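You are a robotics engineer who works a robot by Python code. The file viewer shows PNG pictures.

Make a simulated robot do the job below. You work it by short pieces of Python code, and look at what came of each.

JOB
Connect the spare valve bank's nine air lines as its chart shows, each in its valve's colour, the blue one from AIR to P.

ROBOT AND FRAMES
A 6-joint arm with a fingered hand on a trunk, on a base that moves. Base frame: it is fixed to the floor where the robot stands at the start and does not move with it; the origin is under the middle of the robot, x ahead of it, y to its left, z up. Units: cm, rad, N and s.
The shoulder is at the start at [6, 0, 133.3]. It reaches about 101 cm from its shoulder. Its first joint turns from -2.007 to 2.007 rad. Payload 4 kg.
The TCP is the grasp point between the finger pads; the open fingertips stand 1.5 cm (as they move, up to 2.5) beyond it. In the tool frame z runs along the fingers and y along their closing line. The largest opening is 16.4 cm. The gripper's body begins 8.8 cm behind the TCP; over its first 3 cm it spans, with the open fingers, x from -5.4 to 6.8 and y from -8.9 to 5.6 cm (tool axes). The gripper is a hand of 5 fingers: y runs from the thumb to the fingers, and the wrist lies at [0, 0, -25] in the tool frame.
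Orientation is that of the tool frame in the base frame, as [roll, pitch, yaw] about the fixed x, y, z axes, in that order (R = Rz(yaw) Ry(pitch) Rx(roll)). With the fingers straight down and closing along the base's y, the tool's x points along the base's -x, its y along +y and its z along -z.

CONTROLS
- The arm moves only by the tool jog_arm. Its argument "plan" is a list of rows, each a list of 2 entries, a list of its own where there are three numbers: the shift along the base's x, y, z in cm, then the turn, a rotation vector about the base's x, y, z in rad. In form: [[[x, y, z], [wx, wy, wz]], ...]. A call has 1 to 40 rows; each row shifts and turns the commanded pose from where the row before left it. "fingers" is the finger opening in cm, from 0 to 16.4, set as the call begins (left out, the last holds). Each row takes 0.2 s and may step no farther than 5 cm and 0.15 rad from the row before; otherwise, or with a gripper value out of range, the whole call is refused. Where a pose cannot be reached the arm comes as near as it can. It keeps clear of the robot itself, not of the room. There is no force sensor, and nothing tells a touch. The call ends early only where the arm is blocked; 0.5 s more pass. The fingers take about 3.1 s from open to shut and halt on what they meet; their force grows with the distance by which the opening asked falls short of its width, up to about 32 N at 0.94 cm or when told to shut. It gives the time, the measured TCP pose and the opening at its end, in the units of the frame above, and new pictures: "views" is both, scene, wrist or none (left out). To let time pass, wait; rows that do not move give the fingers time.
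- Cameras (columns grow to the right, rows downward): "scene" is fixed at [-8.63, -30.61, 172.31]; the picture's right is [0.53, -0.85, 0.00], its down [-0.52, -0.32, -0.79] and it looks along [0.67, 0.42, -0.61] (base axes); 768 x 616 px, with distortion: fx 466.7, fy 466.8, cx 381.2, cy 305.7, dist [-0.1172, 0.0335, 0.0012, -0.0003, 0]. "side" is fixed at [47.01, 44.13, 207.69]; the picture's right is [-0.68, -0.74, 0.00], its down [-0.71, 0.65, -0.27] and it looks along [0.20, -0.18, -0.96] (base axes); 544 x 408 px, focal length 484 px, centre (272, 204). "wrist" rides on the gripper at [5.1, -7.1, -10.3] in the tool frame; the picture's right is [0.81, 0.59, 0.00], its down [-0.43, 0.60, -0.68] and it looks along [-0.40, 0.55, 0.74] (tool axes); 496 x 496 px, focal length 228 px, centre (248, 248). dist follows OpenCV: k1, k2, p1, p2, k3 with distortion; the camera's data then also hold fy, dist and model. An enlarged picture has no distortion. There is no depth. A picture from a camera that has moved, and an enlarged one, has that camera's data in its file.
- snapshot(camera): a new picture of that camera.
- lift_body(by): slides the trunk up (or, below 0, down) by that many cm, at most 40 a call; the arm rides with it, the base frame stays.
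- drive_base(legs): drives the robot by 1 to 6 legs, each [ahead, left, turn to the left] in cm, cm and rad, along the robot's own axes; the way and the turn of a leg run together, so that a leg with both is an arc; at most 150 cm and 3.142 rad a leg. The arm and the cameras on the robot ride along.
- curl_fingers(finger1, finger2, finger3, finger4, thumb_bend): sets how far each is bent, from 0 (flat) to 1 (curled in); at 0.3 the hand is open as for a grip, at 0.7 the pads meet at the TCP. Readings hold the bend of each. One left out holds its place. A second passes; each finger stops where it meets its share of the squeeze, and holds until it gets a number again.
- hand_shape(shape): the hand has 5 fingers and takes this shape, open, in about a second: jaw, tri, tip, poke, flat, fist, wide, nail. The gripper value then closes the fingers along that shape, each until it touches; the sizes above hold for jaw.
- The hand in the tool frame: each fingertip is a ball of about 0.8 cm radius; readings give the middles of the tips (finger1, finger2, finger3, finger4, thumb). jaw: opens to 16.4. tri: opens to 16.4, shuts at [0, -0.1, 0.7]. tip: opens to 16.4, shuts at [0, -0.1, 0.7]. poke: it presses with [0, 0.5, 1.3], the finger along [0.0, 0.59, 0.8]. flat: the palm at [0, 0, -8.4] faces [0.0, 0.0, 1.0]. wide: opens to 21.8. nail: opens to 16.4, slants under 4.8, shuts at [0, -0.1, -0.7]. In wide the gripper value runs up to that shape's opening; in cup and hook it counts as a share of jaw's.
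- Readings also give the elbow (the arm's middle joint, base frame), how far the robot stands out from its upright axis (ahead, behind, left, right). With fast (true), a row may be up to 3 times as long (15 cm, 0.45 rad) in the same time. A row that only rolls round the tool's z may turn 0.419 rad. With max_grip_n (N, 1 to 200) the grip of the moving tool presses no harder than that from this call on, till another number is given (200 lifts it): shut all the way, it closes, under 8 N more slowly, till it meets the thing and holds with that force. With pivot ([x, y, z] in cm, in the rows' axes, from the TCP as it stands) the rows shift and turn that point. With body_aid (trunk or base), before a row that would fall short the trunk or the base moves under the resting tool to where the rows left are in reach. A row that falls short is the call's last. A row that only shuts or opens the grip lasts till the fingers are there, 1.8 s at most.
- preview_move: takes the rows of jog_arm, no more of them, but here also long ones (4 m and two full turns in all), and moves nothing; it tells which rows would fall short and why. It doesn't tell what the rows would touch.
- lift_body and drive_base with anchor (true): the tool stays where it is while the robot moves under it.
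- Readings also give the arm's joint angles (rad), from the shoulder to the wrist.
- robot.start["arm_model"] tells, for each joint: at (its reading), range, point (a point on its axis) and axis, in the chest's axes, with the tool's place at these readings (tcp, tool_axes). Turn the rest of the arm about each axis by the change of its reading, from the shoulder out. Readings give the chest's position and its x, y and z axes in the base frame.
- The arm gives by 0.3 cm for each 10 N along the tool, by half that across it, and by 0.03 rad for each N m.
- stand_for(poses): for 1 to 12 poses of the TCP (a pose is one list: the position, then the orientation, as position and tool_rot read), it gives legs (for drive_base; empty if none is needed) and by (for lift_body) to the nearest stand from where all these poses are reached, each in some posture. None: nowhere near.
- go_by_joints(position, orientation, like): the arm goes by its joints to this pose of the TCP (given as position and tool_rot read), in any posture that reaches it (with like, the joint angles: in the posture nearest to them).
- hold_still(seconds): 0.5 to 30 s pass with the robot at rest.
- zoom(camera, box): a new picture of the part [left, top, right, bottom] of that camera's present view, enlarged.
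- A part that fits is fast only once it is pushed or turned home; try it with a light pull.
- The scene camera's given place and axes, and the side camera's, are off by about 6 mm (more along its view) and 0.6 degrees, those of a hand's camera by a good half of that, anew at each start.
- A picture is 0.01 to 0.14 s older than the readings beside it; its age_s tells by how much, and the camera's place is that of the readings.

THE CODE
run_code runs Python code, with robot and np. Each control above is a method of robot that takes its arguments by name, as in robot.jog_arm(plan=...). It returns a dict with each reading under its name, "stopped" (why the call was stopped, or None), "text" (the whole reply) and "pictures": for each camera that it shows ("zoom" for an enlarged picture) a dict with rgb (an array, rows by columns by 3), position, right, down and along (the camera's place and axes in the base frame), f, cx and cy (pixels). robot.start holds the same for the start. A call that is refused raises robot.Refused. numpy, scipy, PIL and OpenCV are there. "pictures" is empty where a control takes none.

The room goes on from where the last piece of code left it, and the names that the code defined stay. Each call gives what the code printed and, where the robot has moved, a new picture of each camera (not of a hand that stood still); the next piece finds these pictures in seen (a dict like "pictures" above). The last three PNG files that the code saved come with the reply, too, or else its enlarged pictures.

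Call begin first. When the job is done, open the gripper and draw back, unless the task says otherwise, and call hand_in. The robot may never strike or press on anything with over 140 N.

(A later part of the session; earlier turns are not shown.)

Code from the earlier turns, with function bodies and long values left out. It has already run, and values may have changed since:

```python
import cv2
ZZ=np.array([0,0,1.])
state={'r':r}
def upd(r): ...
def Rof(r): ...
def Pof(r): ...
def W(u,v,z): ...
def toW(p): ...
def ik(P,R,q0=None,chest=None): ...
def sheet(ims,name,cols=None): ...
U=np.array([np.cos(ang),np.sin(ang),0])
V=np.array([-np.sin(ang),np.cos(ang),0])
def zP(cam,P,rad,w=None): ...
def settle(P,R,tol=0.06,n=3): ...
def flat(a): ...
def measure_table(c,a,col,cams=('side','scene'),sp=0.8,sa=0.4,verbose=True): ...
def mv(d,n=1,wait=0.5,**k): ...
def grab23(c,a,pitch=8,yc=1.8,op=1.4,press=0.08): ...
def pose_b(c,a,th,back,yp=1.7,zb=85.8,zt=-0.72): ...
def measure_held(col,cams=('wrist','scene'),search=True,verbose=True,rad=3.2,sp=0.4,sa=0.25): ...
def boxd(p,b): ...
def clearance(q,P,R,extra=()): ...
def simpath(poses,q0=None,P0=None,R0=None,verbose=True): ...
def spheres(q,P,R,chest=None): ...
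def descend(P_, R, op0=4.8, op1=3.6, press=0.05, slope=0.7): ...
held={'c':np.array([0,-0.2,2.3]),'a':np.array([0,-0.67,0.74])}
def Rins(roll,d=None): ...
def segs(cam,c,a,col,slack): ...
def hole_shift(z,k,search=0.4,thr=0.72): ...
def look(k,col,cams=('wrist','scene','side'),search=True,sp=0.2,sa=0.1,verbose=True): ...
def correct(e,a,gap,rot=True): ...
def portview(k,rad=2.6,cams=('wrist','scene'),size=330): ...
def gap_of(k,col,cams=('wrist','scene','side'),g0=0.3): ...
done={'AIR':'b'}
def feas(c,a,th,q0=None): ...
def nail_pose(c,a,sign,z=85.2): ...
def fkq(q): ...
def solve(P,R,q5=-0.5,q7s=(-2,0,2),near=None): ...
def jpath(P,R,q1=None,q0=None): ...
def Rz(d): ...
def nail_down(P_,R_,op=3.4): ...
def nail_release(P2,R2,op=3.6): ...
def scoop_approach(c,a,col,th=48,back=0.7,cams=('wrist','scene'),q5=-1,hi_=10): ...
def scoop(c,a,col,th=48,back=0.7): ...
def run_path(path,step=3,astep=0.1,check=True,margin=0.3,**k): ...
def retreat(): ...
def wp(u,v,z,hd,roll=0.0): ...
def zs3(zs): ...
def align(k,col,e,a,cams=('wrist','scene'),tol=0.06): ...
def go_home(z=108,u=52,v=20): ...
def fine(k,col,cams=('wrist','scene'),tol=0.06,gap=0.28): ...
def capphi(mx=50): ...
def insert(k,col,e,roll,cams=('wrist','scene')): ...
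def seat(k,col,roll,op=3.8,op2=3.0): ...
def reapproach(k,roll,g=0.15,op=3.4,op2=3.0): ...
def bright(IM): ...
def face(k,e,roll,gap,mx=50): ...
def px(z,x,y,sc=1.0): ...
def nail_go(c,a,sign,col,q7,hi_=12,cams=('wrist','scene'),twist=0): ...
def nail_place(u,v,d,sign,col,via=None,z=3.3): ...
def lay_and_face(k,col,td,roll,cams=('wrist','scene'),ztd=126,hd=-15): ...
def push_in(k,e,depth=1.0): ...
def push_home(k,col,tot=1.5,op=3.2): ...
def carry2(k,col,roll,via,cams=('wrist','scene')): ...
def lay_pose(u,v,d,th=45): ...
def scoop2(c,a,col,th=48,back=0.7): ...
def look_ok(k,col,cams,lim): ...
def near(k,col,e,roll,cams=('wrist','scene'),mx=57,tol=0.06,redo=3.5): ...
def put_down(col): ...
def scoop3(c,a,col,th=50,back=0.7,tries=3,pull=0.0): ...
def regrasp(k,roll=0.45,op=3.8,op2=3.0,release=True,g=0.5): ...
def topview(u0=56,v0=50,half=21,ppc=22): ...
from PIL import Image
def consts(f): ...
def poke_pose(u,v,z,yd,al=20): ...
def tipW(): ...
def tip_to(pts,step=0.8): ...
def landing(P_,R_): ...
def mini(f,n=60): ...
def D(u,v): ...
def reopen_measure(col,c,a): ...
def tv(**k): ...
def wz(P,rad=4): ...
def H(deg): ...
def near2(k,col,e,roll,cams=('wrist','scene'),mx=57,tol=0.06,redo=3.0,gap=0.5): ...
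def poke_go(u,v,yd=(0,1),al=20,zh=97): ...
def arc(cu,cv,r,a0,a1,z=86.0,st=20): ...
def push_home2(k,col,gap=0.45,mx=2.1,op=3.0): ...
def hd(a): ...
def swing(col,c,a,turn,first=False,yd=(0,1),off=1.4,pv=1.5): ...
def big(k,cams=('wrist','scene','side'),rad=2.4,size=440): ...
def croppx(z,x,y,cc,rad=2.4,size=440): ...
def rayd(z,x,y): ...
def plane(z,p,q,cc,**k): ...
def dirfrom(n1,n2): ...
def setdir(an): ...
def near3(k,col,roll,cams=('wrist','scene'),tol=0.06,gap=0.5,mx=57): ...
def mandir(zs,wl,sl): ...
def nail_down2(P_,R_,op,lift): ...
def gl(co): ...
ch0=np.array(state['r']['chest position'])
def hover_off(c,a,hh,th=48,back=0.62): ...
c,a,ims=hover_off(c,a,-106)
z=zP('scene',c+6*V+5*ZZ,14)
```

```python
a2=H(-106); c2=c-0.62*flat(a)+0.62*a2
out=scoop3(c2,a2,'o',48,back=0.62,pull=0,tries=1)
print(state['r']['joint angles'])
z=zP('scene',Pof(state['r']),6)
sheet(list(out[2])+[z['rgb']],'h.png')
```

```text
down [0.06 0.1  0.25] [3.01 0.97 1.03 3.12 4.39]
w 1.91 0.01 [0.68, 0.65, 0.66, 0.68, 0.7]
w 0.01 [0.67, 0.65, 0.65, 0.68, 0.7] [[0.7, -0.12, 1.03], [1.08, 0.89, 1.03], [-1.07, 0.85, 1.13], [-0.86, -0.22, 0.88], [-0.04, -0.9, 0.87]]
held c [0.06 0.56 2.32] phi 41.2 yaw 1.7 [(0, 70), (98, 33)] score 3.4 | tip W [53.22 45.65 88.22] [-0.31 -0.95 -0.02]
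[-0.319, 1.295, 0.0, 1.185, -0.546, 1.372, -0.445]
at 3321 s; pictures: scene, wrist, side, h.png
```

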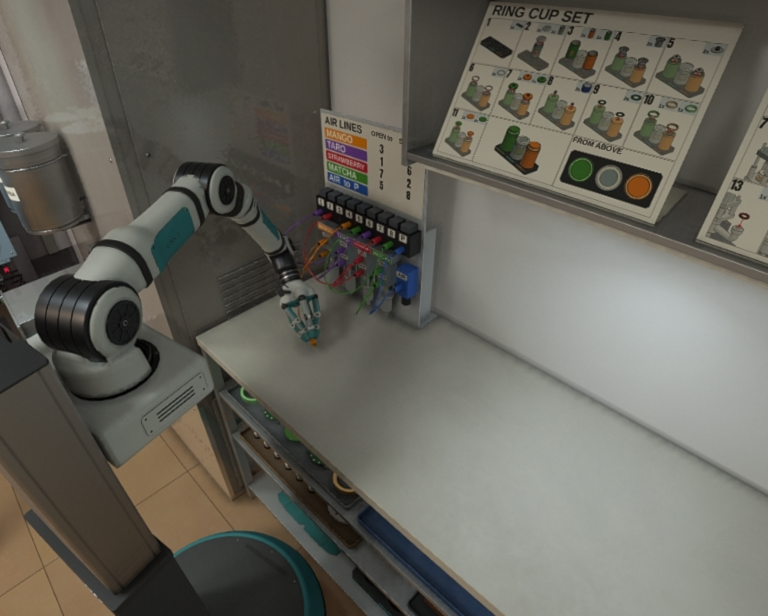

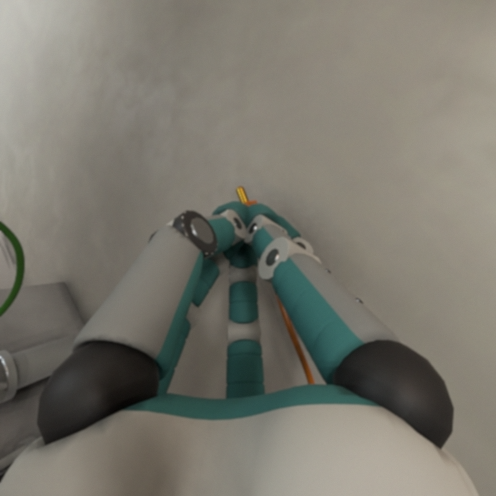

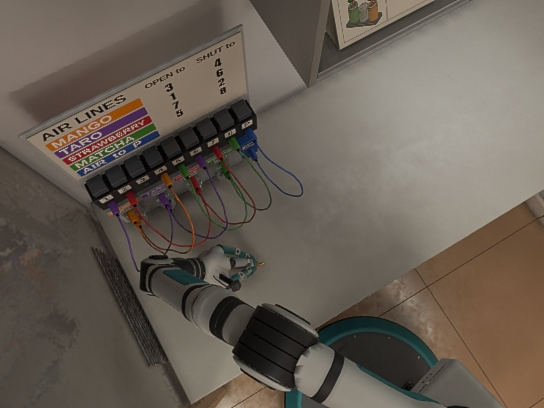

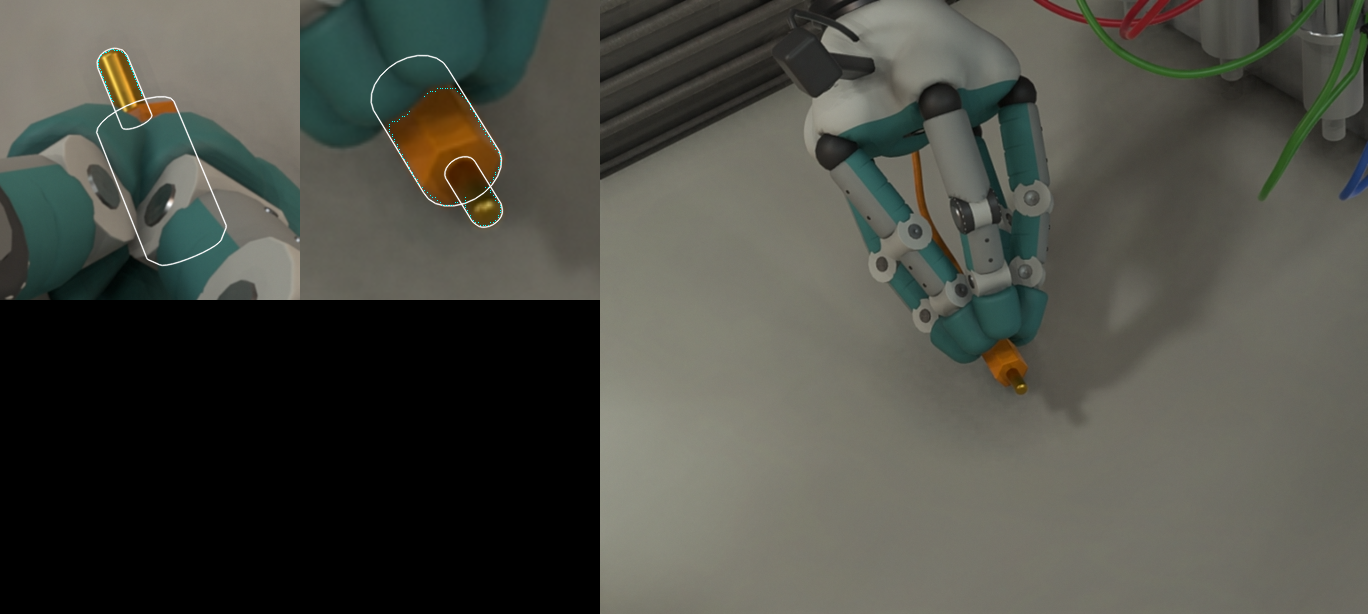

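```python
run_path([wp(52.5,47,92,-82),wp(53,50.5,101,-50,0.12)],step=1.5,astep=0.04)
upd(robot.lift_body(by=-9.2,anchor=True)); print(state['r']['chest position'],state['r']['stopped'],toW(Pof(state['r'])))
state['occ']='rgp'
via=[wp(56.5,55.5,108,-24,0.25),wp(63,59.5,115,-7,0.3)]
e,a,ims,zs=carry2('3','o',0.33,via)
print(e,toW(a),held)
o,zs=big('3',cams=('wrist','scene'),size=600)
sheet(bright(ims),'h.png'); sheet(bright(o),'h2.png',2)
```

```text
[6.73, 33.54, 121.6] None [ 50.47  53.71 102.92]
  q [-0.59  0.36  0.    2.05 -1.15  0.97 -1.25] worst 0.00 maxstep 0.07 min|q6| 0.97 clear 4.2 wrist-fridge
  q [-0.52  0.28  0.    1.95 -1.18  0.82 -1.63] worst 0.00 maxstep 0.10 min|q6| 0.82 clear 4.2 wrist-fridge
  q [-0.44  0.36  0.    1.88 -1.27  0.69 -1.71] worst 0.00 maxstep 0.10 min|q6| 0.69 clear 4.2 wrist-fridge
  q [-0.38  0.47  0.    1.74 -1.24  0.66 -1.79] worst 0.00 maxstep 0.10 min|q6| 0.66 clear 4.2 wrist-fridge
tip-hole [-3.18  0.34 -0.19] dir deg v -0.1 z 4.7 [(0, 72), (72, 34)] sc 0.0 wr0.04 sc0.01  offs 0.02 | c_t [-0.21  0.63  2.45]
tip-hole [-3.18  0.34 -0.18] dir deg v -0.1 z 4.7 [(0, 72), (73, 35)] sc 0.0 wr0.04 sc0.01  offs 0.02 | c_t [-0.21  0.63  2.45]
[-3.18  0.34 -0.18] [ 1.   -0.    0.08] {'c': array([-0.21,  0.63,  2.45]), 'a': array([ 0.06, -0.72,  0.69])}
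at 3336 s; pictures: scene, wrist, side, h.png, h2.png
```

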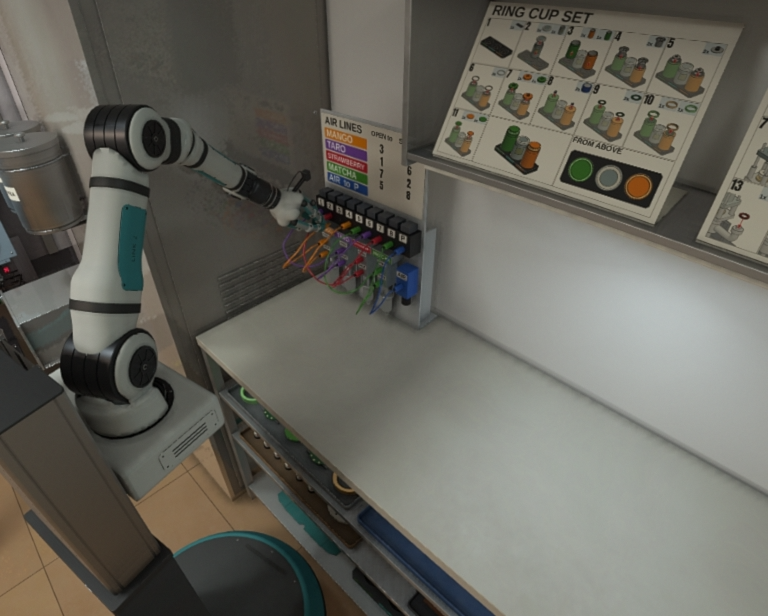

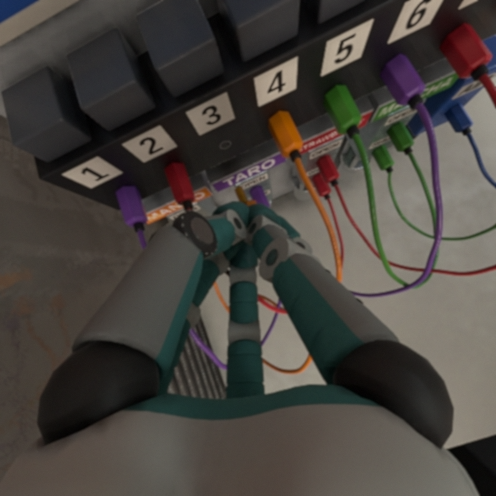

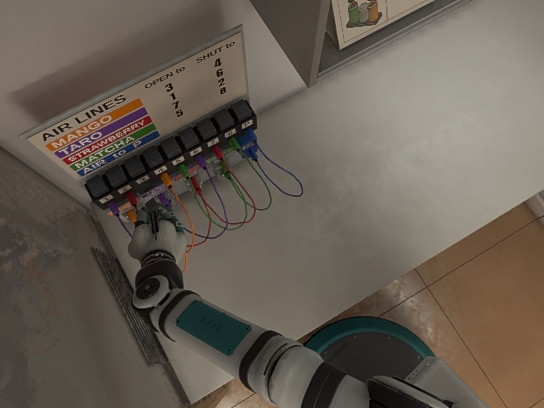

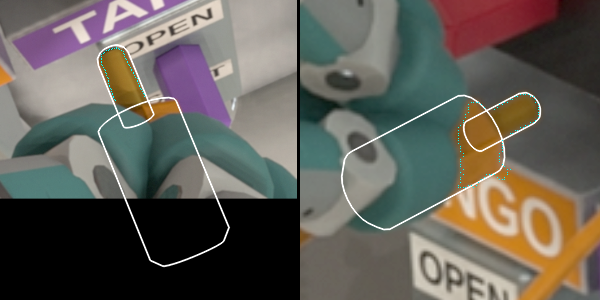

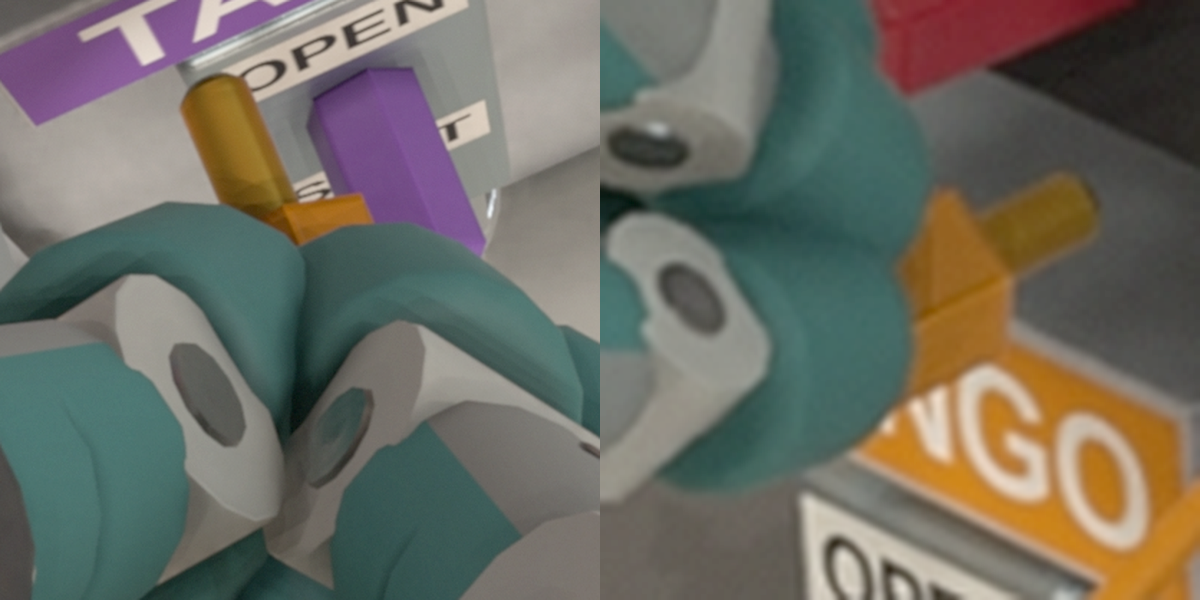

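```python
at=mandir(zs,((212,95),(257,199)),((917,322),(1007,275)))
setdir(0.5*at+0.5*held['a'])
e,a,IM=near3('3','o',0.33)
o,zs=big('3',cams=('wrist','scene'),size=600)
sheet(bright(IM),'h.png',4); sheet(bright(o),'h2.png',2)
```

```text
dir v,z [0.9  3.77] tool [ 0.03 -0.71  0.7 ] fit [ 0.06 -0.72  0.69]
tip-hole [-3.18  0.34 -0.18] dir deg v 0.4 z 4.3 [(0, 71), (73, 35)] sc 0.0 wr0.04 sc0.01  offs 0.02 | c_t [-0.18  0.62  2.44]
tip-hole [-0.82  0.06  0.14] dir deg v 0.3 z 0.4 [(0, 61), (62, 34)] sc 0.0 wr0.07 sc0.01  offs 0.01 | c_t [-0.18  0.55  2.39]
tip-hole [-0.6  -0.07  0.04] dir deg v 0.3 z 0.4 [(0, 63), (46, 34)] sc 0.0 wr0.21 sc0.01  offs 0.01 | c_t [-0.09  0.58  2.33]
tip-hole [-0.5   0.03 -0.02] dir deg v 0.4 z 0.3 [(0, 68), (63, 32)] sc 0.0 sc0.01  offs 0.02 | c_t [-0.14  0.57  2.4 ]
tilt 0.5 phi 45.8 [-0.339, 0.524, 0.0, 1.609, -1.037, 0.663, -2.033] (3.4402209095074996, 'tip4', 'bank')
at 3340 s; pictures: scene, wrist, side, h.png, h2.png
```

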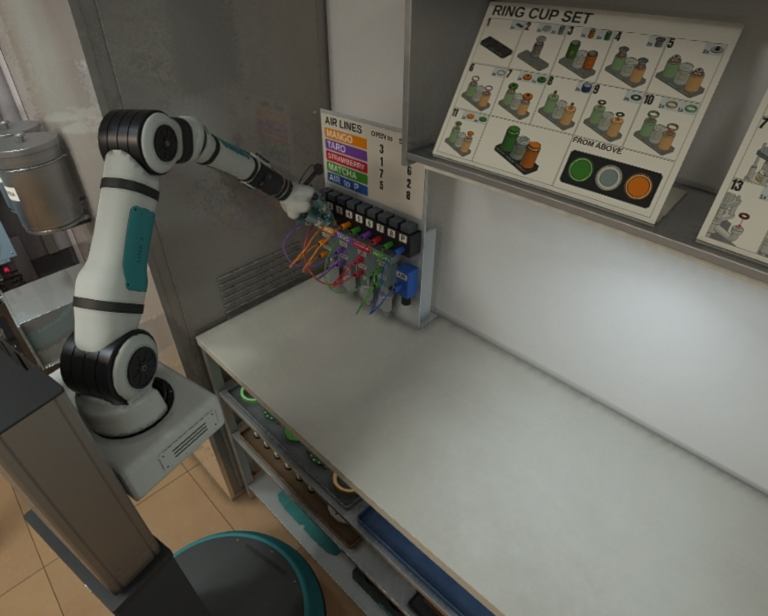

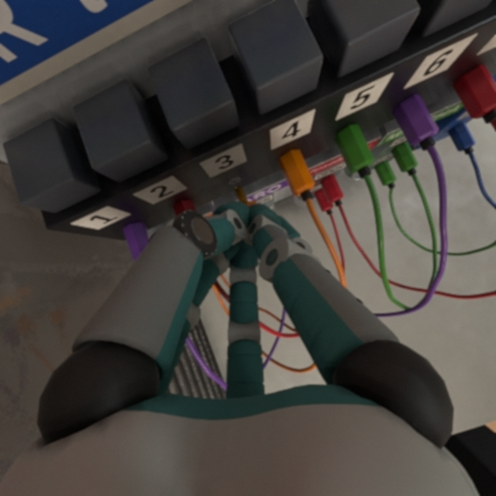

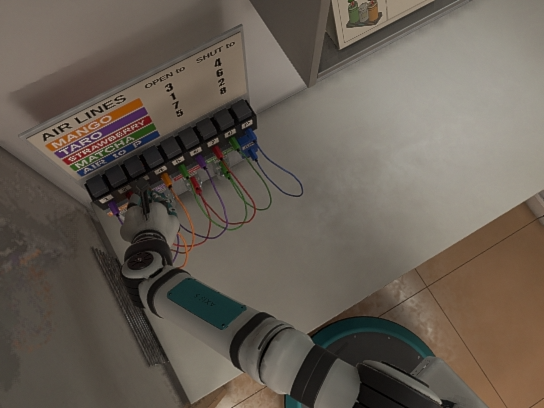

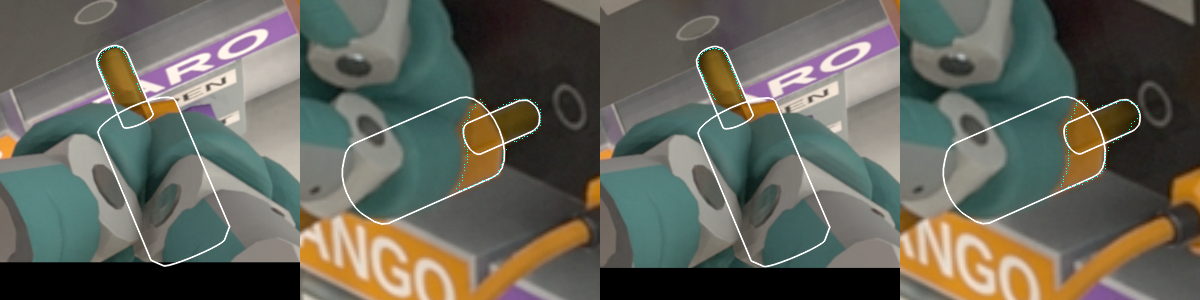

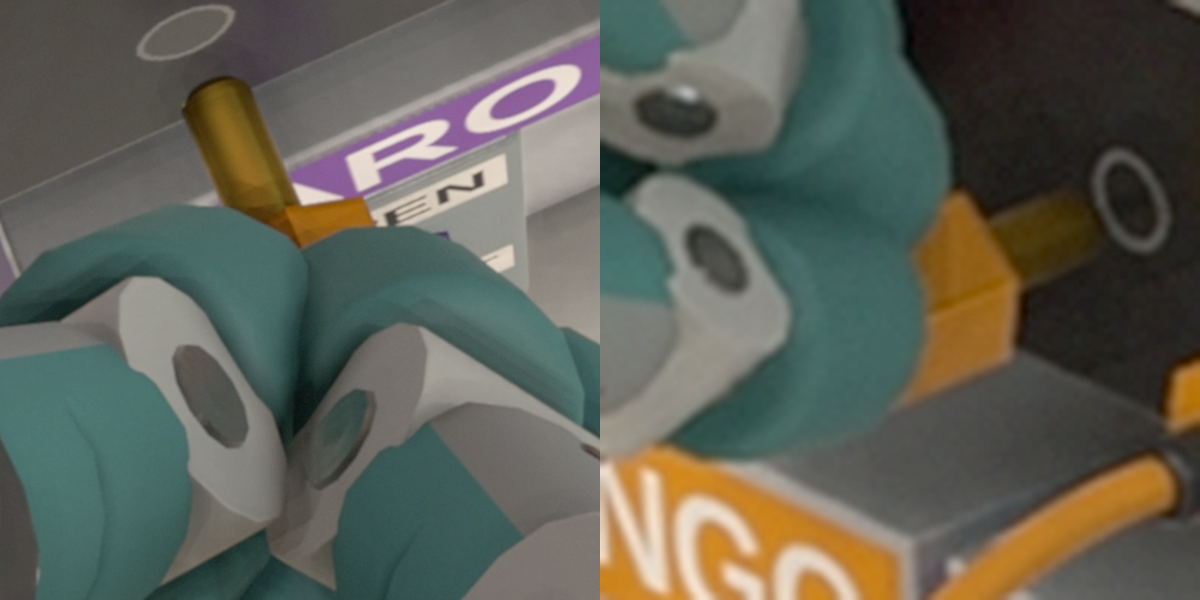

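```python
IM=push_in('3',np.array([e[0],0.0,-0.01]),depth=1.1)
sheet(bright(IM),'h.png',4)
```

```text
pushed [0.83 0.04 0.12] [1.44 0.09 0.01] want 1.60 [0.67, 0.65, 0.65, 0.68, 0.7]
at 3344 s; pictures: scene, wrist, side, h.png
```

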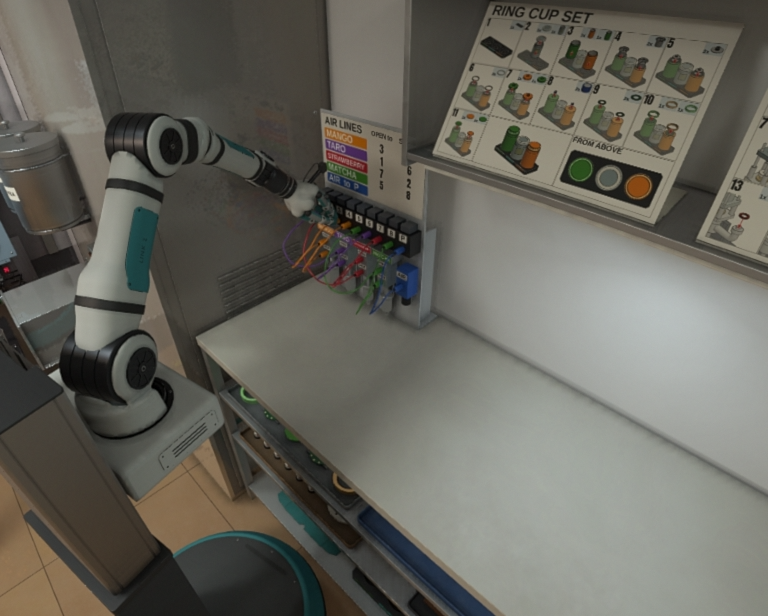

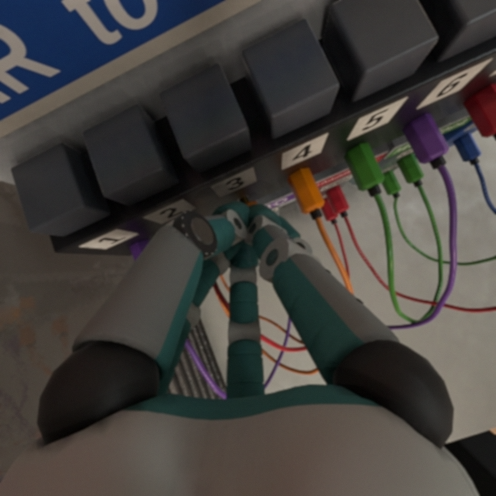

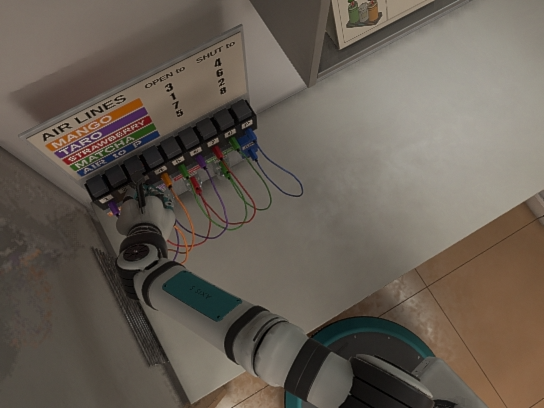

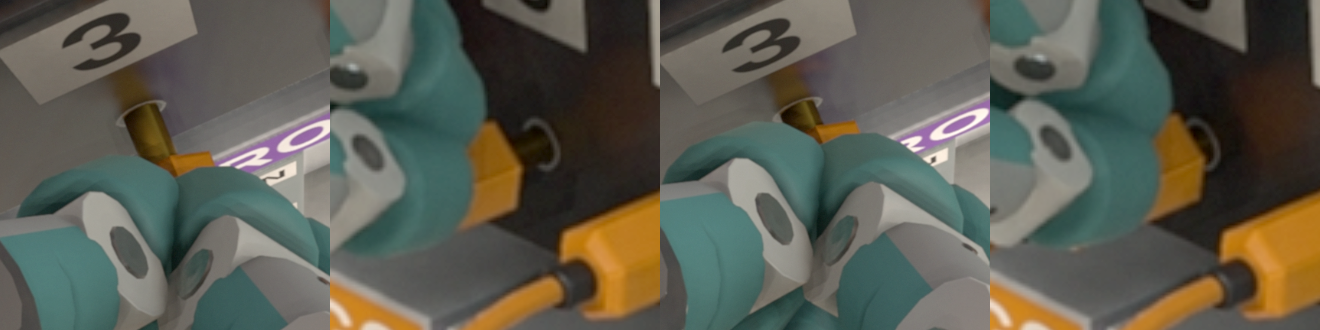

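```python
regrasp('3',roll=0.2,op=3.3,op2=2.8,g=0.55)
sheet(bright(portview('3',rad=4,size=420)),'h.png',4)
```

```text
regrasp err [-0.15  0.02  0.09] [-0.325, 0.555, 0.0, 1.81, -1.986, 0.625, -1.0]
at 3356 s; pictures: scene, wrist, side, h.png
```

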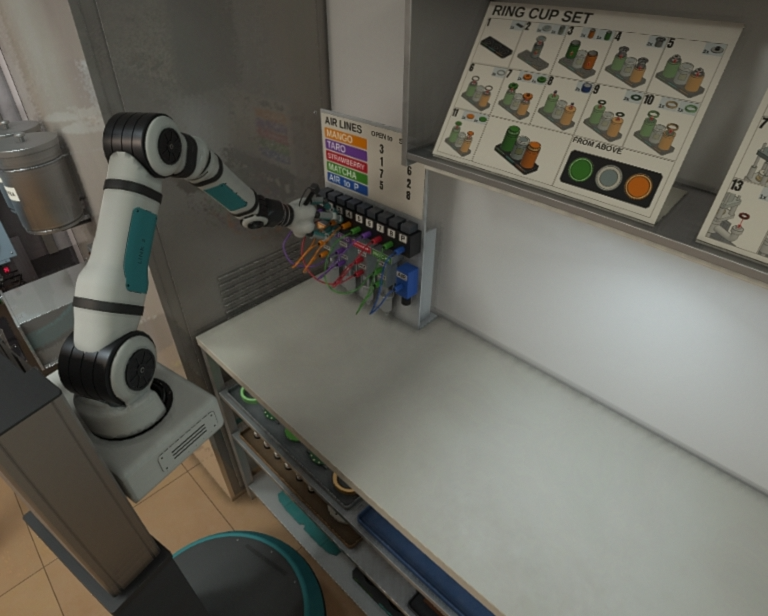

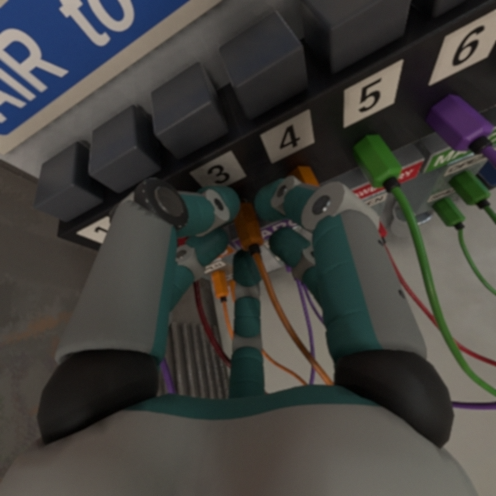

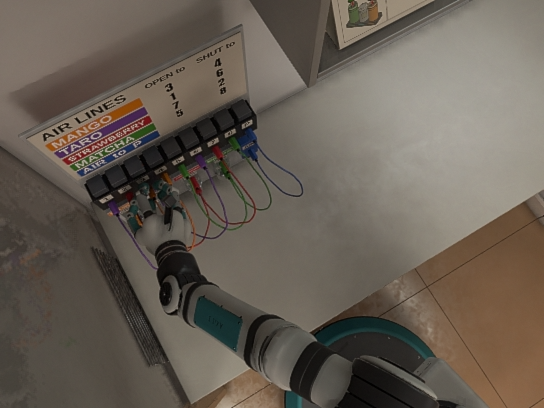

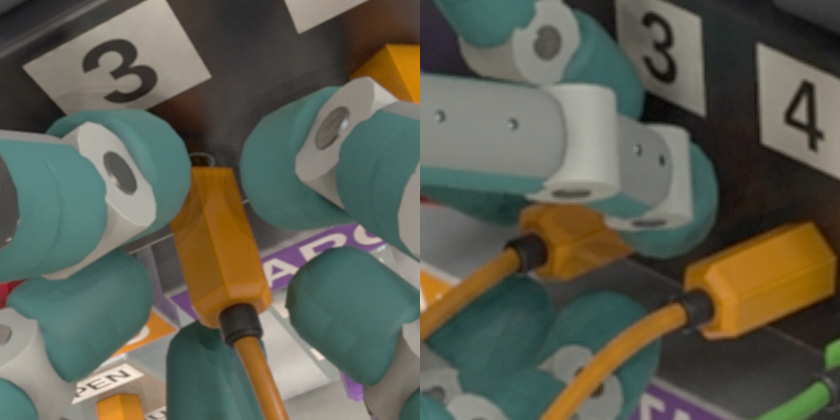

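```python
IM=push_home2('3','o',gap=0.42)
retreat()
IM2=gap_of('3','o')
sheet(bright(list(IM)+list(IM2)),'h.png',3)
```

```text
grip 0.97 [0.67, 0.67, 0.69, 0.71, 0.68] [ 0.28  0.35 -0.  ]
[0.02 0.   0.02] [ 0.28 -0.02  0.1 ] [ 0.49 -0.09  0.24] [ 0.77 -0.15  0.24] [ 0.81 -0.14  0.27]
relaxed [ 0.77 -0.14  0.24]
at 3370 s; pictures: scene, wrist, side, h.png
```

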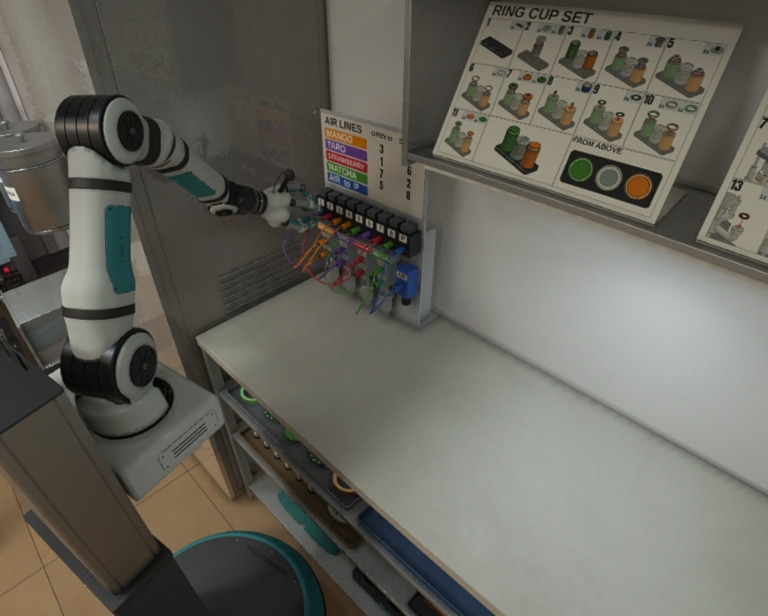

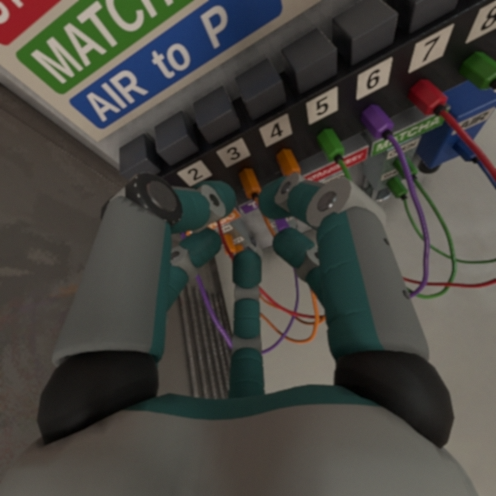

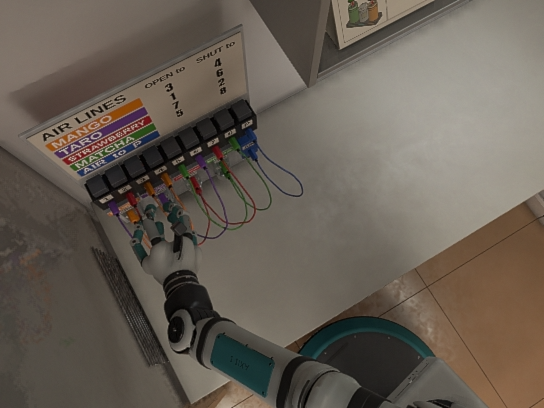

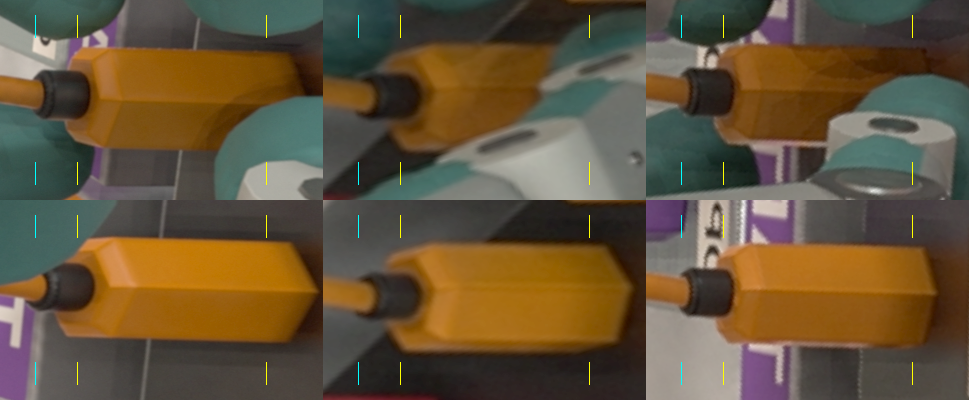

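```python
done['3']='o'
run_path([(Pof(state['r'])+W(-12,-2,3),Rof(state['r']))],step=2)
upd(robot.hold_still(seconds=1))
order=['1','2','3','4','5','6','7','8','P','MO','TO','SO','GO','AIR','MS','TS','SS','GS']
IMs=[gap_of(k,done[k],cams=('scene',))[0] for k in order]
def lab(ims,names):
    out=[]
    for im,n in zip(ims,names):
        im=np.ascontiguousarray(im).copy(); cv2.putText(im,n,(5,20),cv2.FONT_HERSHEY_SIMPLEX,0.7,(255,255,255),2); out.append(im)
    return out
sheet(lab(bright(IMs),order),'h.png',4)
z=zP('scene',W(70,53,106),21)
Image.fromarray(bright([z['rgb']])[0]).resize((1382,1108),Image.LANCZOS).save('h2.png')
z=zP('scene',W(80,55,130),16)
Image.fromarray(bright([z['rgb']])[0]).save('h3.png')
```

```text
at 3373 s; pictures: scene, wrist, side, h.png, h2.png, h3.png
```

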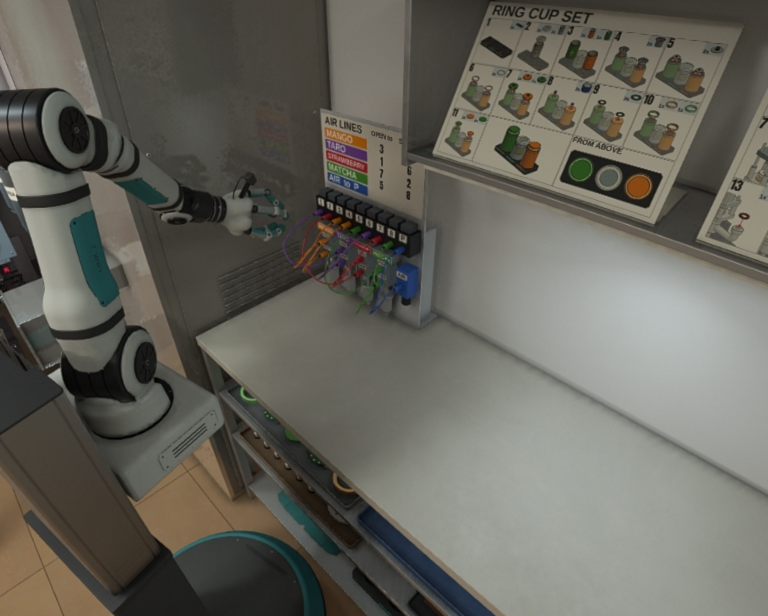

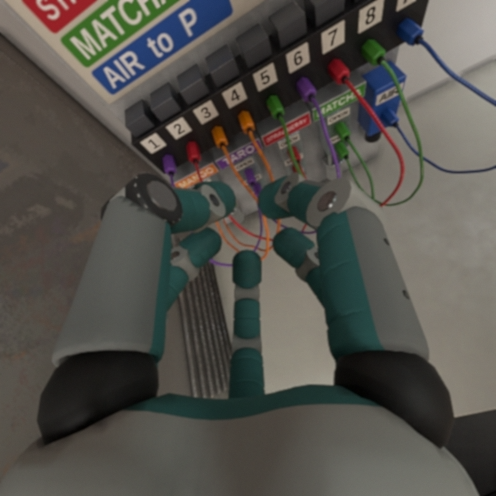

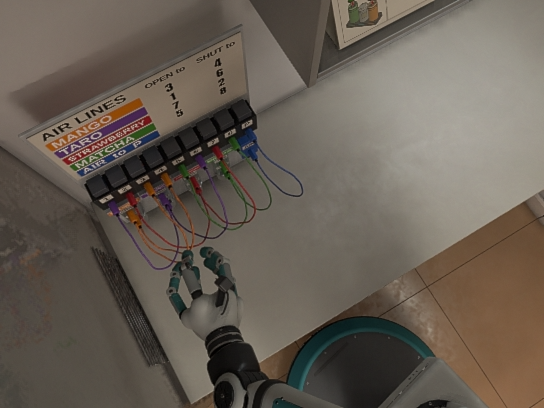

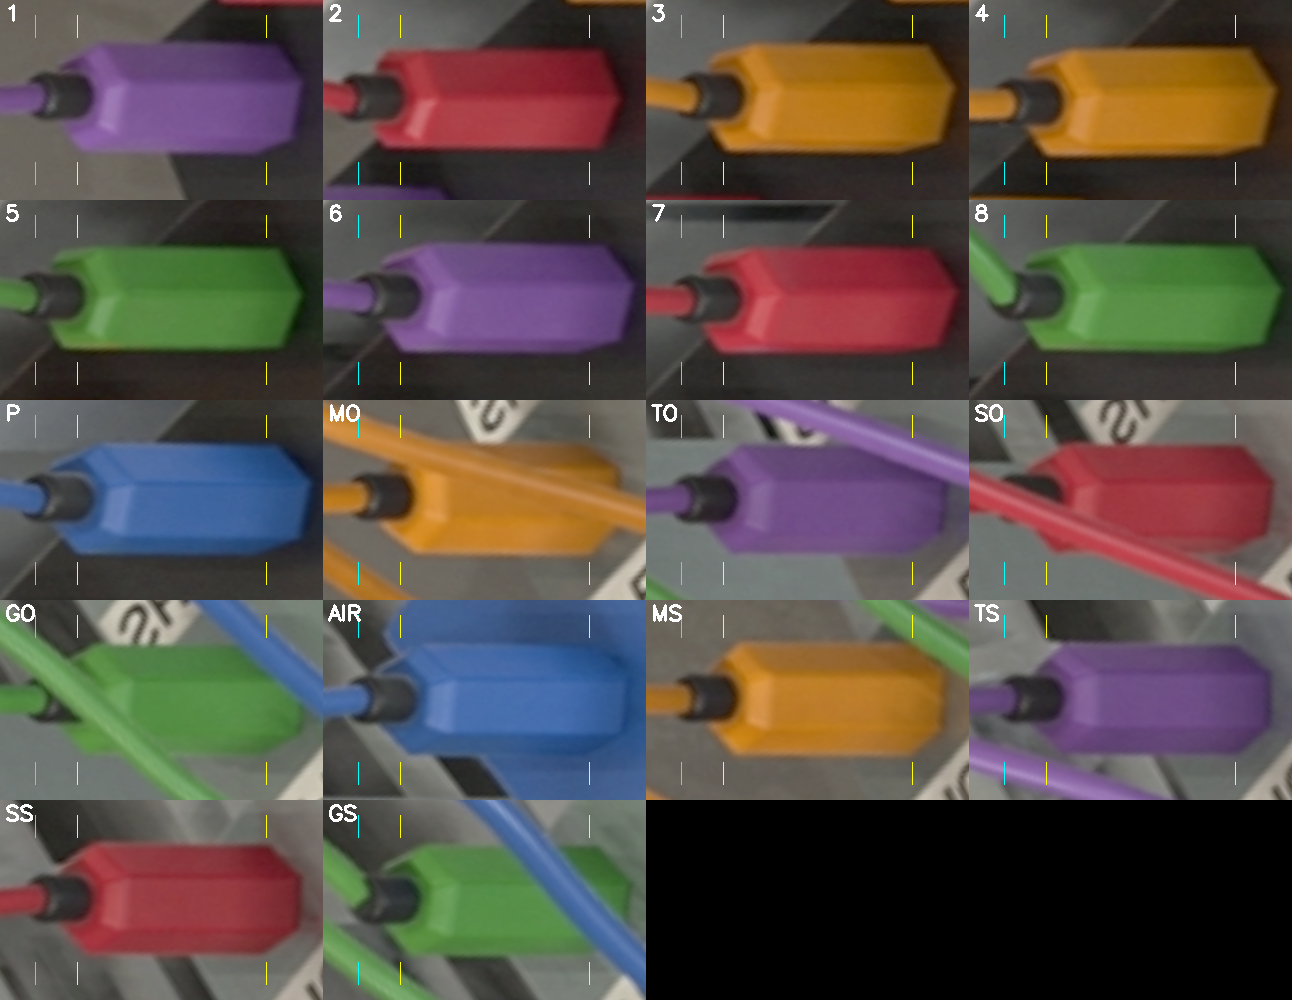

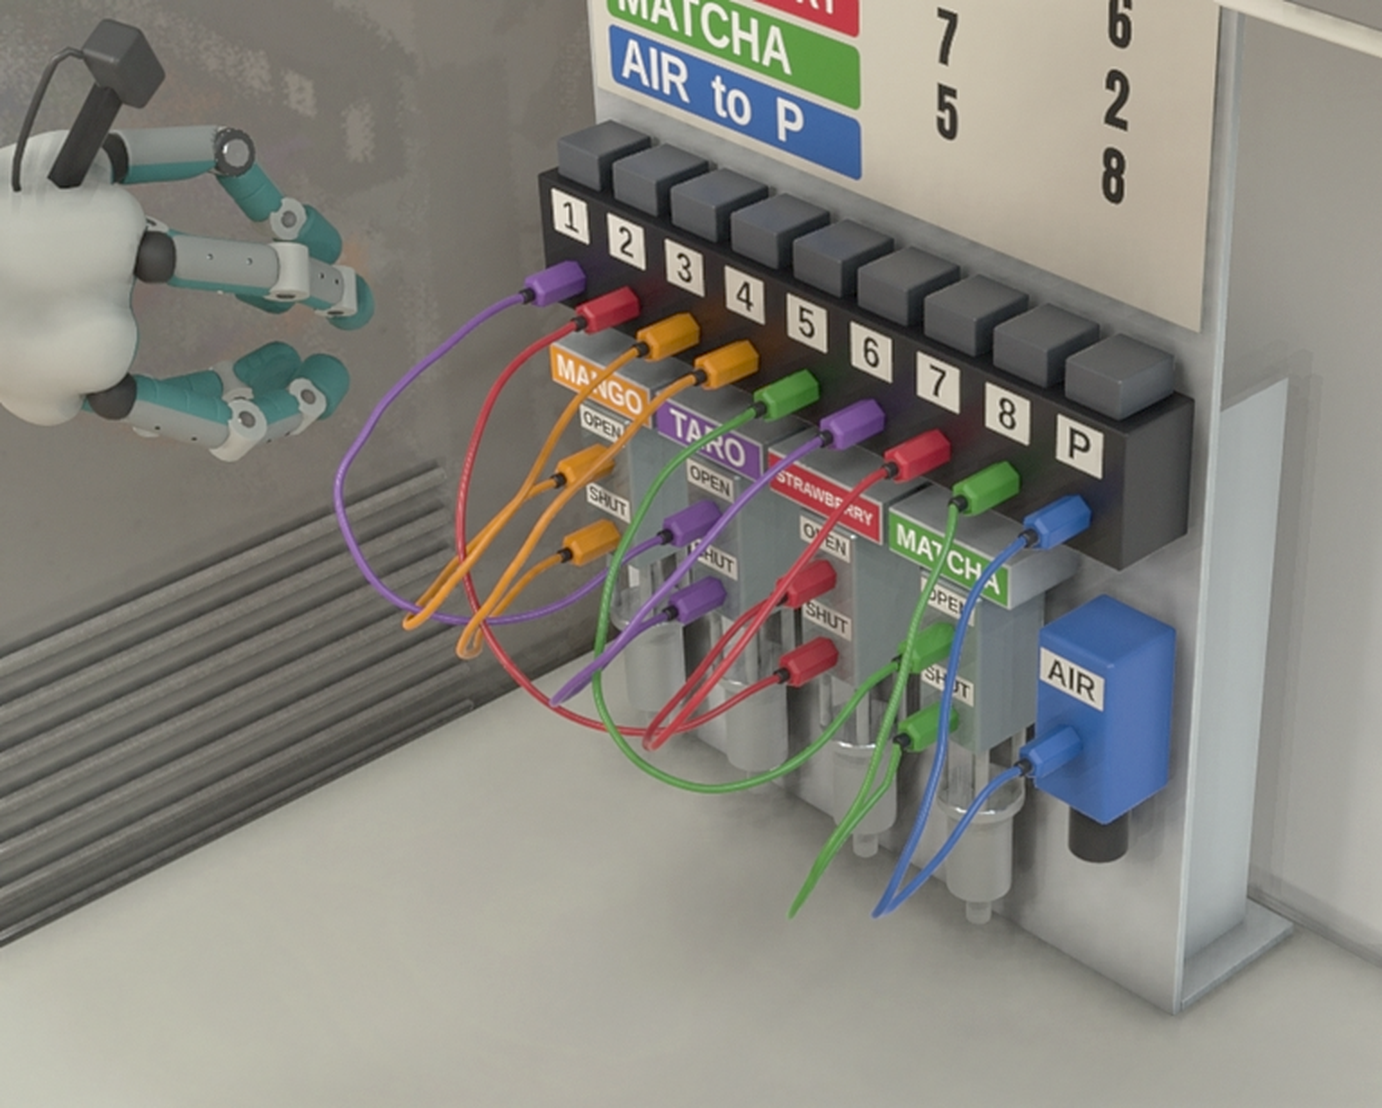

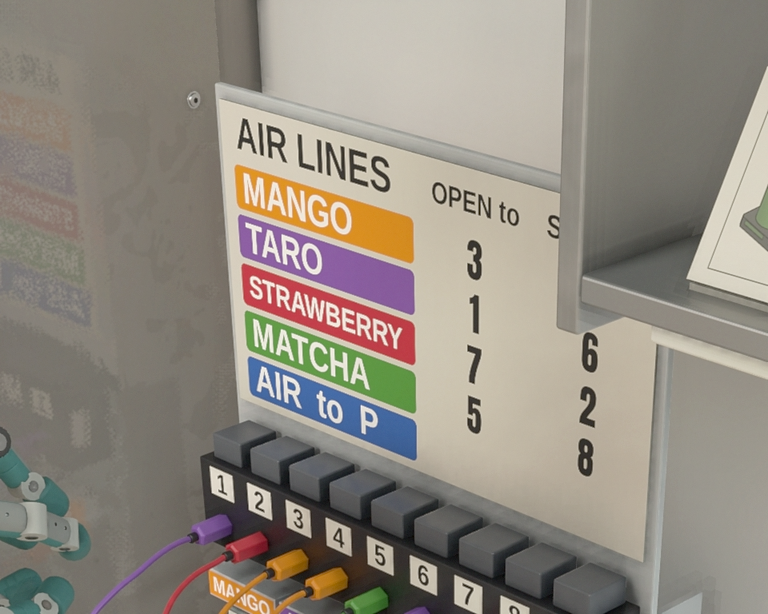

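```python
go_home(u=46,v=10,z=114)
mv((0,0,0),1,fingers=16.4); upd(robot.hold_still(seconds=4))
print(state['r']['gripper_width'],toW(Pof(state['r'])),clearance(np.array(state['r']['joint angles']),Pof(state['r']),Rof(state['r'])))
IMs=[gap_of(k,done[k],cams=('side',))[0] for k in order]
sheet(lab(bright(IMs),order),'h.png',4)
z=zP('side',W(74,53,112),22)
Image.fromarray(bright([z['rgb']])[0]).resize((1088,816),Image.LANCZOS).save('h2.png')
```

```text
16.31 [ 45.73   9.98 113.84] (16.58020728446791, 'wrist', 'shelf')
at 3386 s; pictures: scene, wrist, side, h.png, h2.png
```

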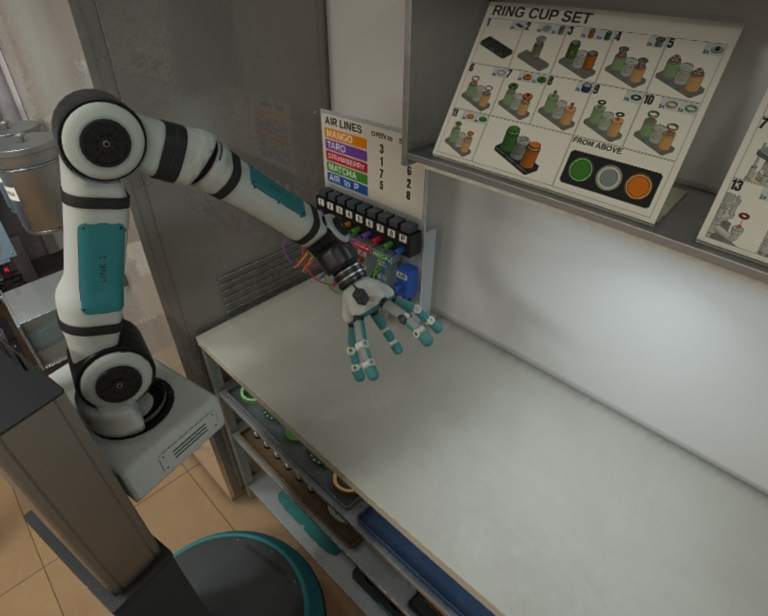

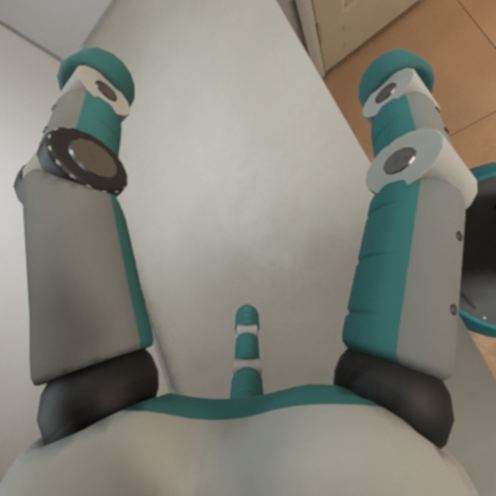

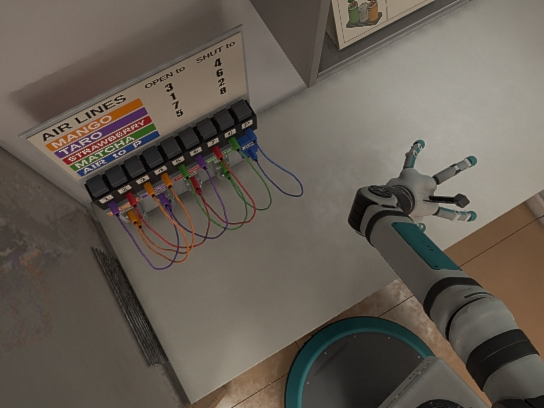

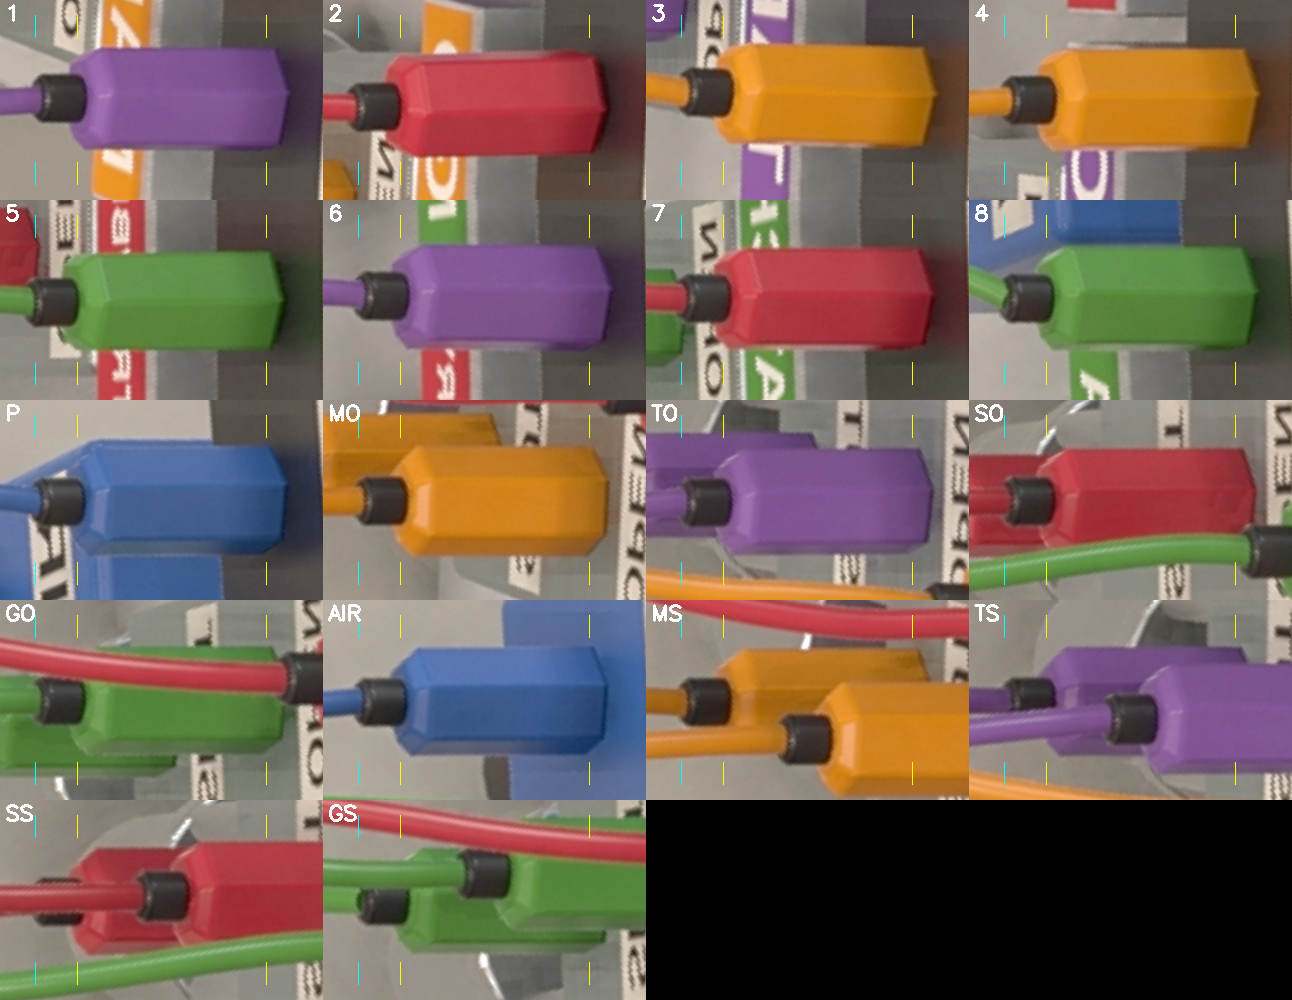

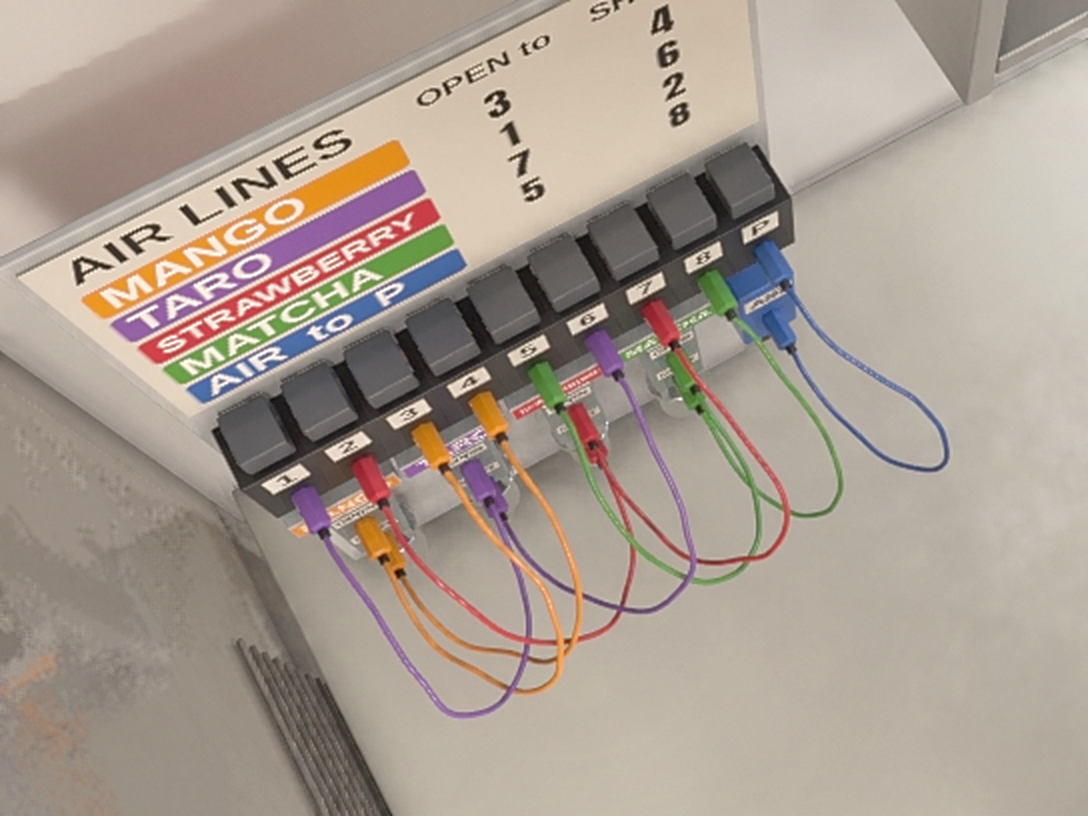

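```python
def bootpos(k,cam='side',n=2):
    vals=[]
    for i in range(n):
        im=gap_of(k,done[k],cams=(cam,))[0].astype(float)
        band=im[86:114].mean(0); sat=band.max(1)-band.min(1)
        s=np.convolve(sat,np.ones(3)/3,'same')
        lo=s[45:70].mean(); hi=s[100:140].mean(); thr=(lo+hi)/2
        x=next(j for j in range(60,110) if s[j]>thr)
        vals.append(x-1+(thr-s[x-1])/(s[x]-s[x-1]))
    return np.mean(vals)
top=['1','2','3','4','5','6','7','8','P']
b0={k:bootpos(k) for k in top+['MO','TO','SO','AIR']}
m=np.median([b0[k] for k in top])
print({k:round((m-v)/70*10,2) for k,v in b0.items()},'mm proud of the median')
```

```text
{'1': np.float64(-0.21), '2': np.float64(1.17), '3': np.float64(-0.23), '4': np.float64(-0.36), '5': np.float64(0.92), '6': np.float64(-0.14), '7': np.float64(0.07), '8': np.float64(0.0), 'P': np.float64(0.04), 'MO': np.float64(0.03), 'TO': np.float64(-0.1), 'SO': np.float64(-0.09), 'AIR': np.float64(0.18)} mm proud of the median
at 3386 s; pictures: 5335_zoom.png, 5337_zoom.png, 5339_zoom.png
```

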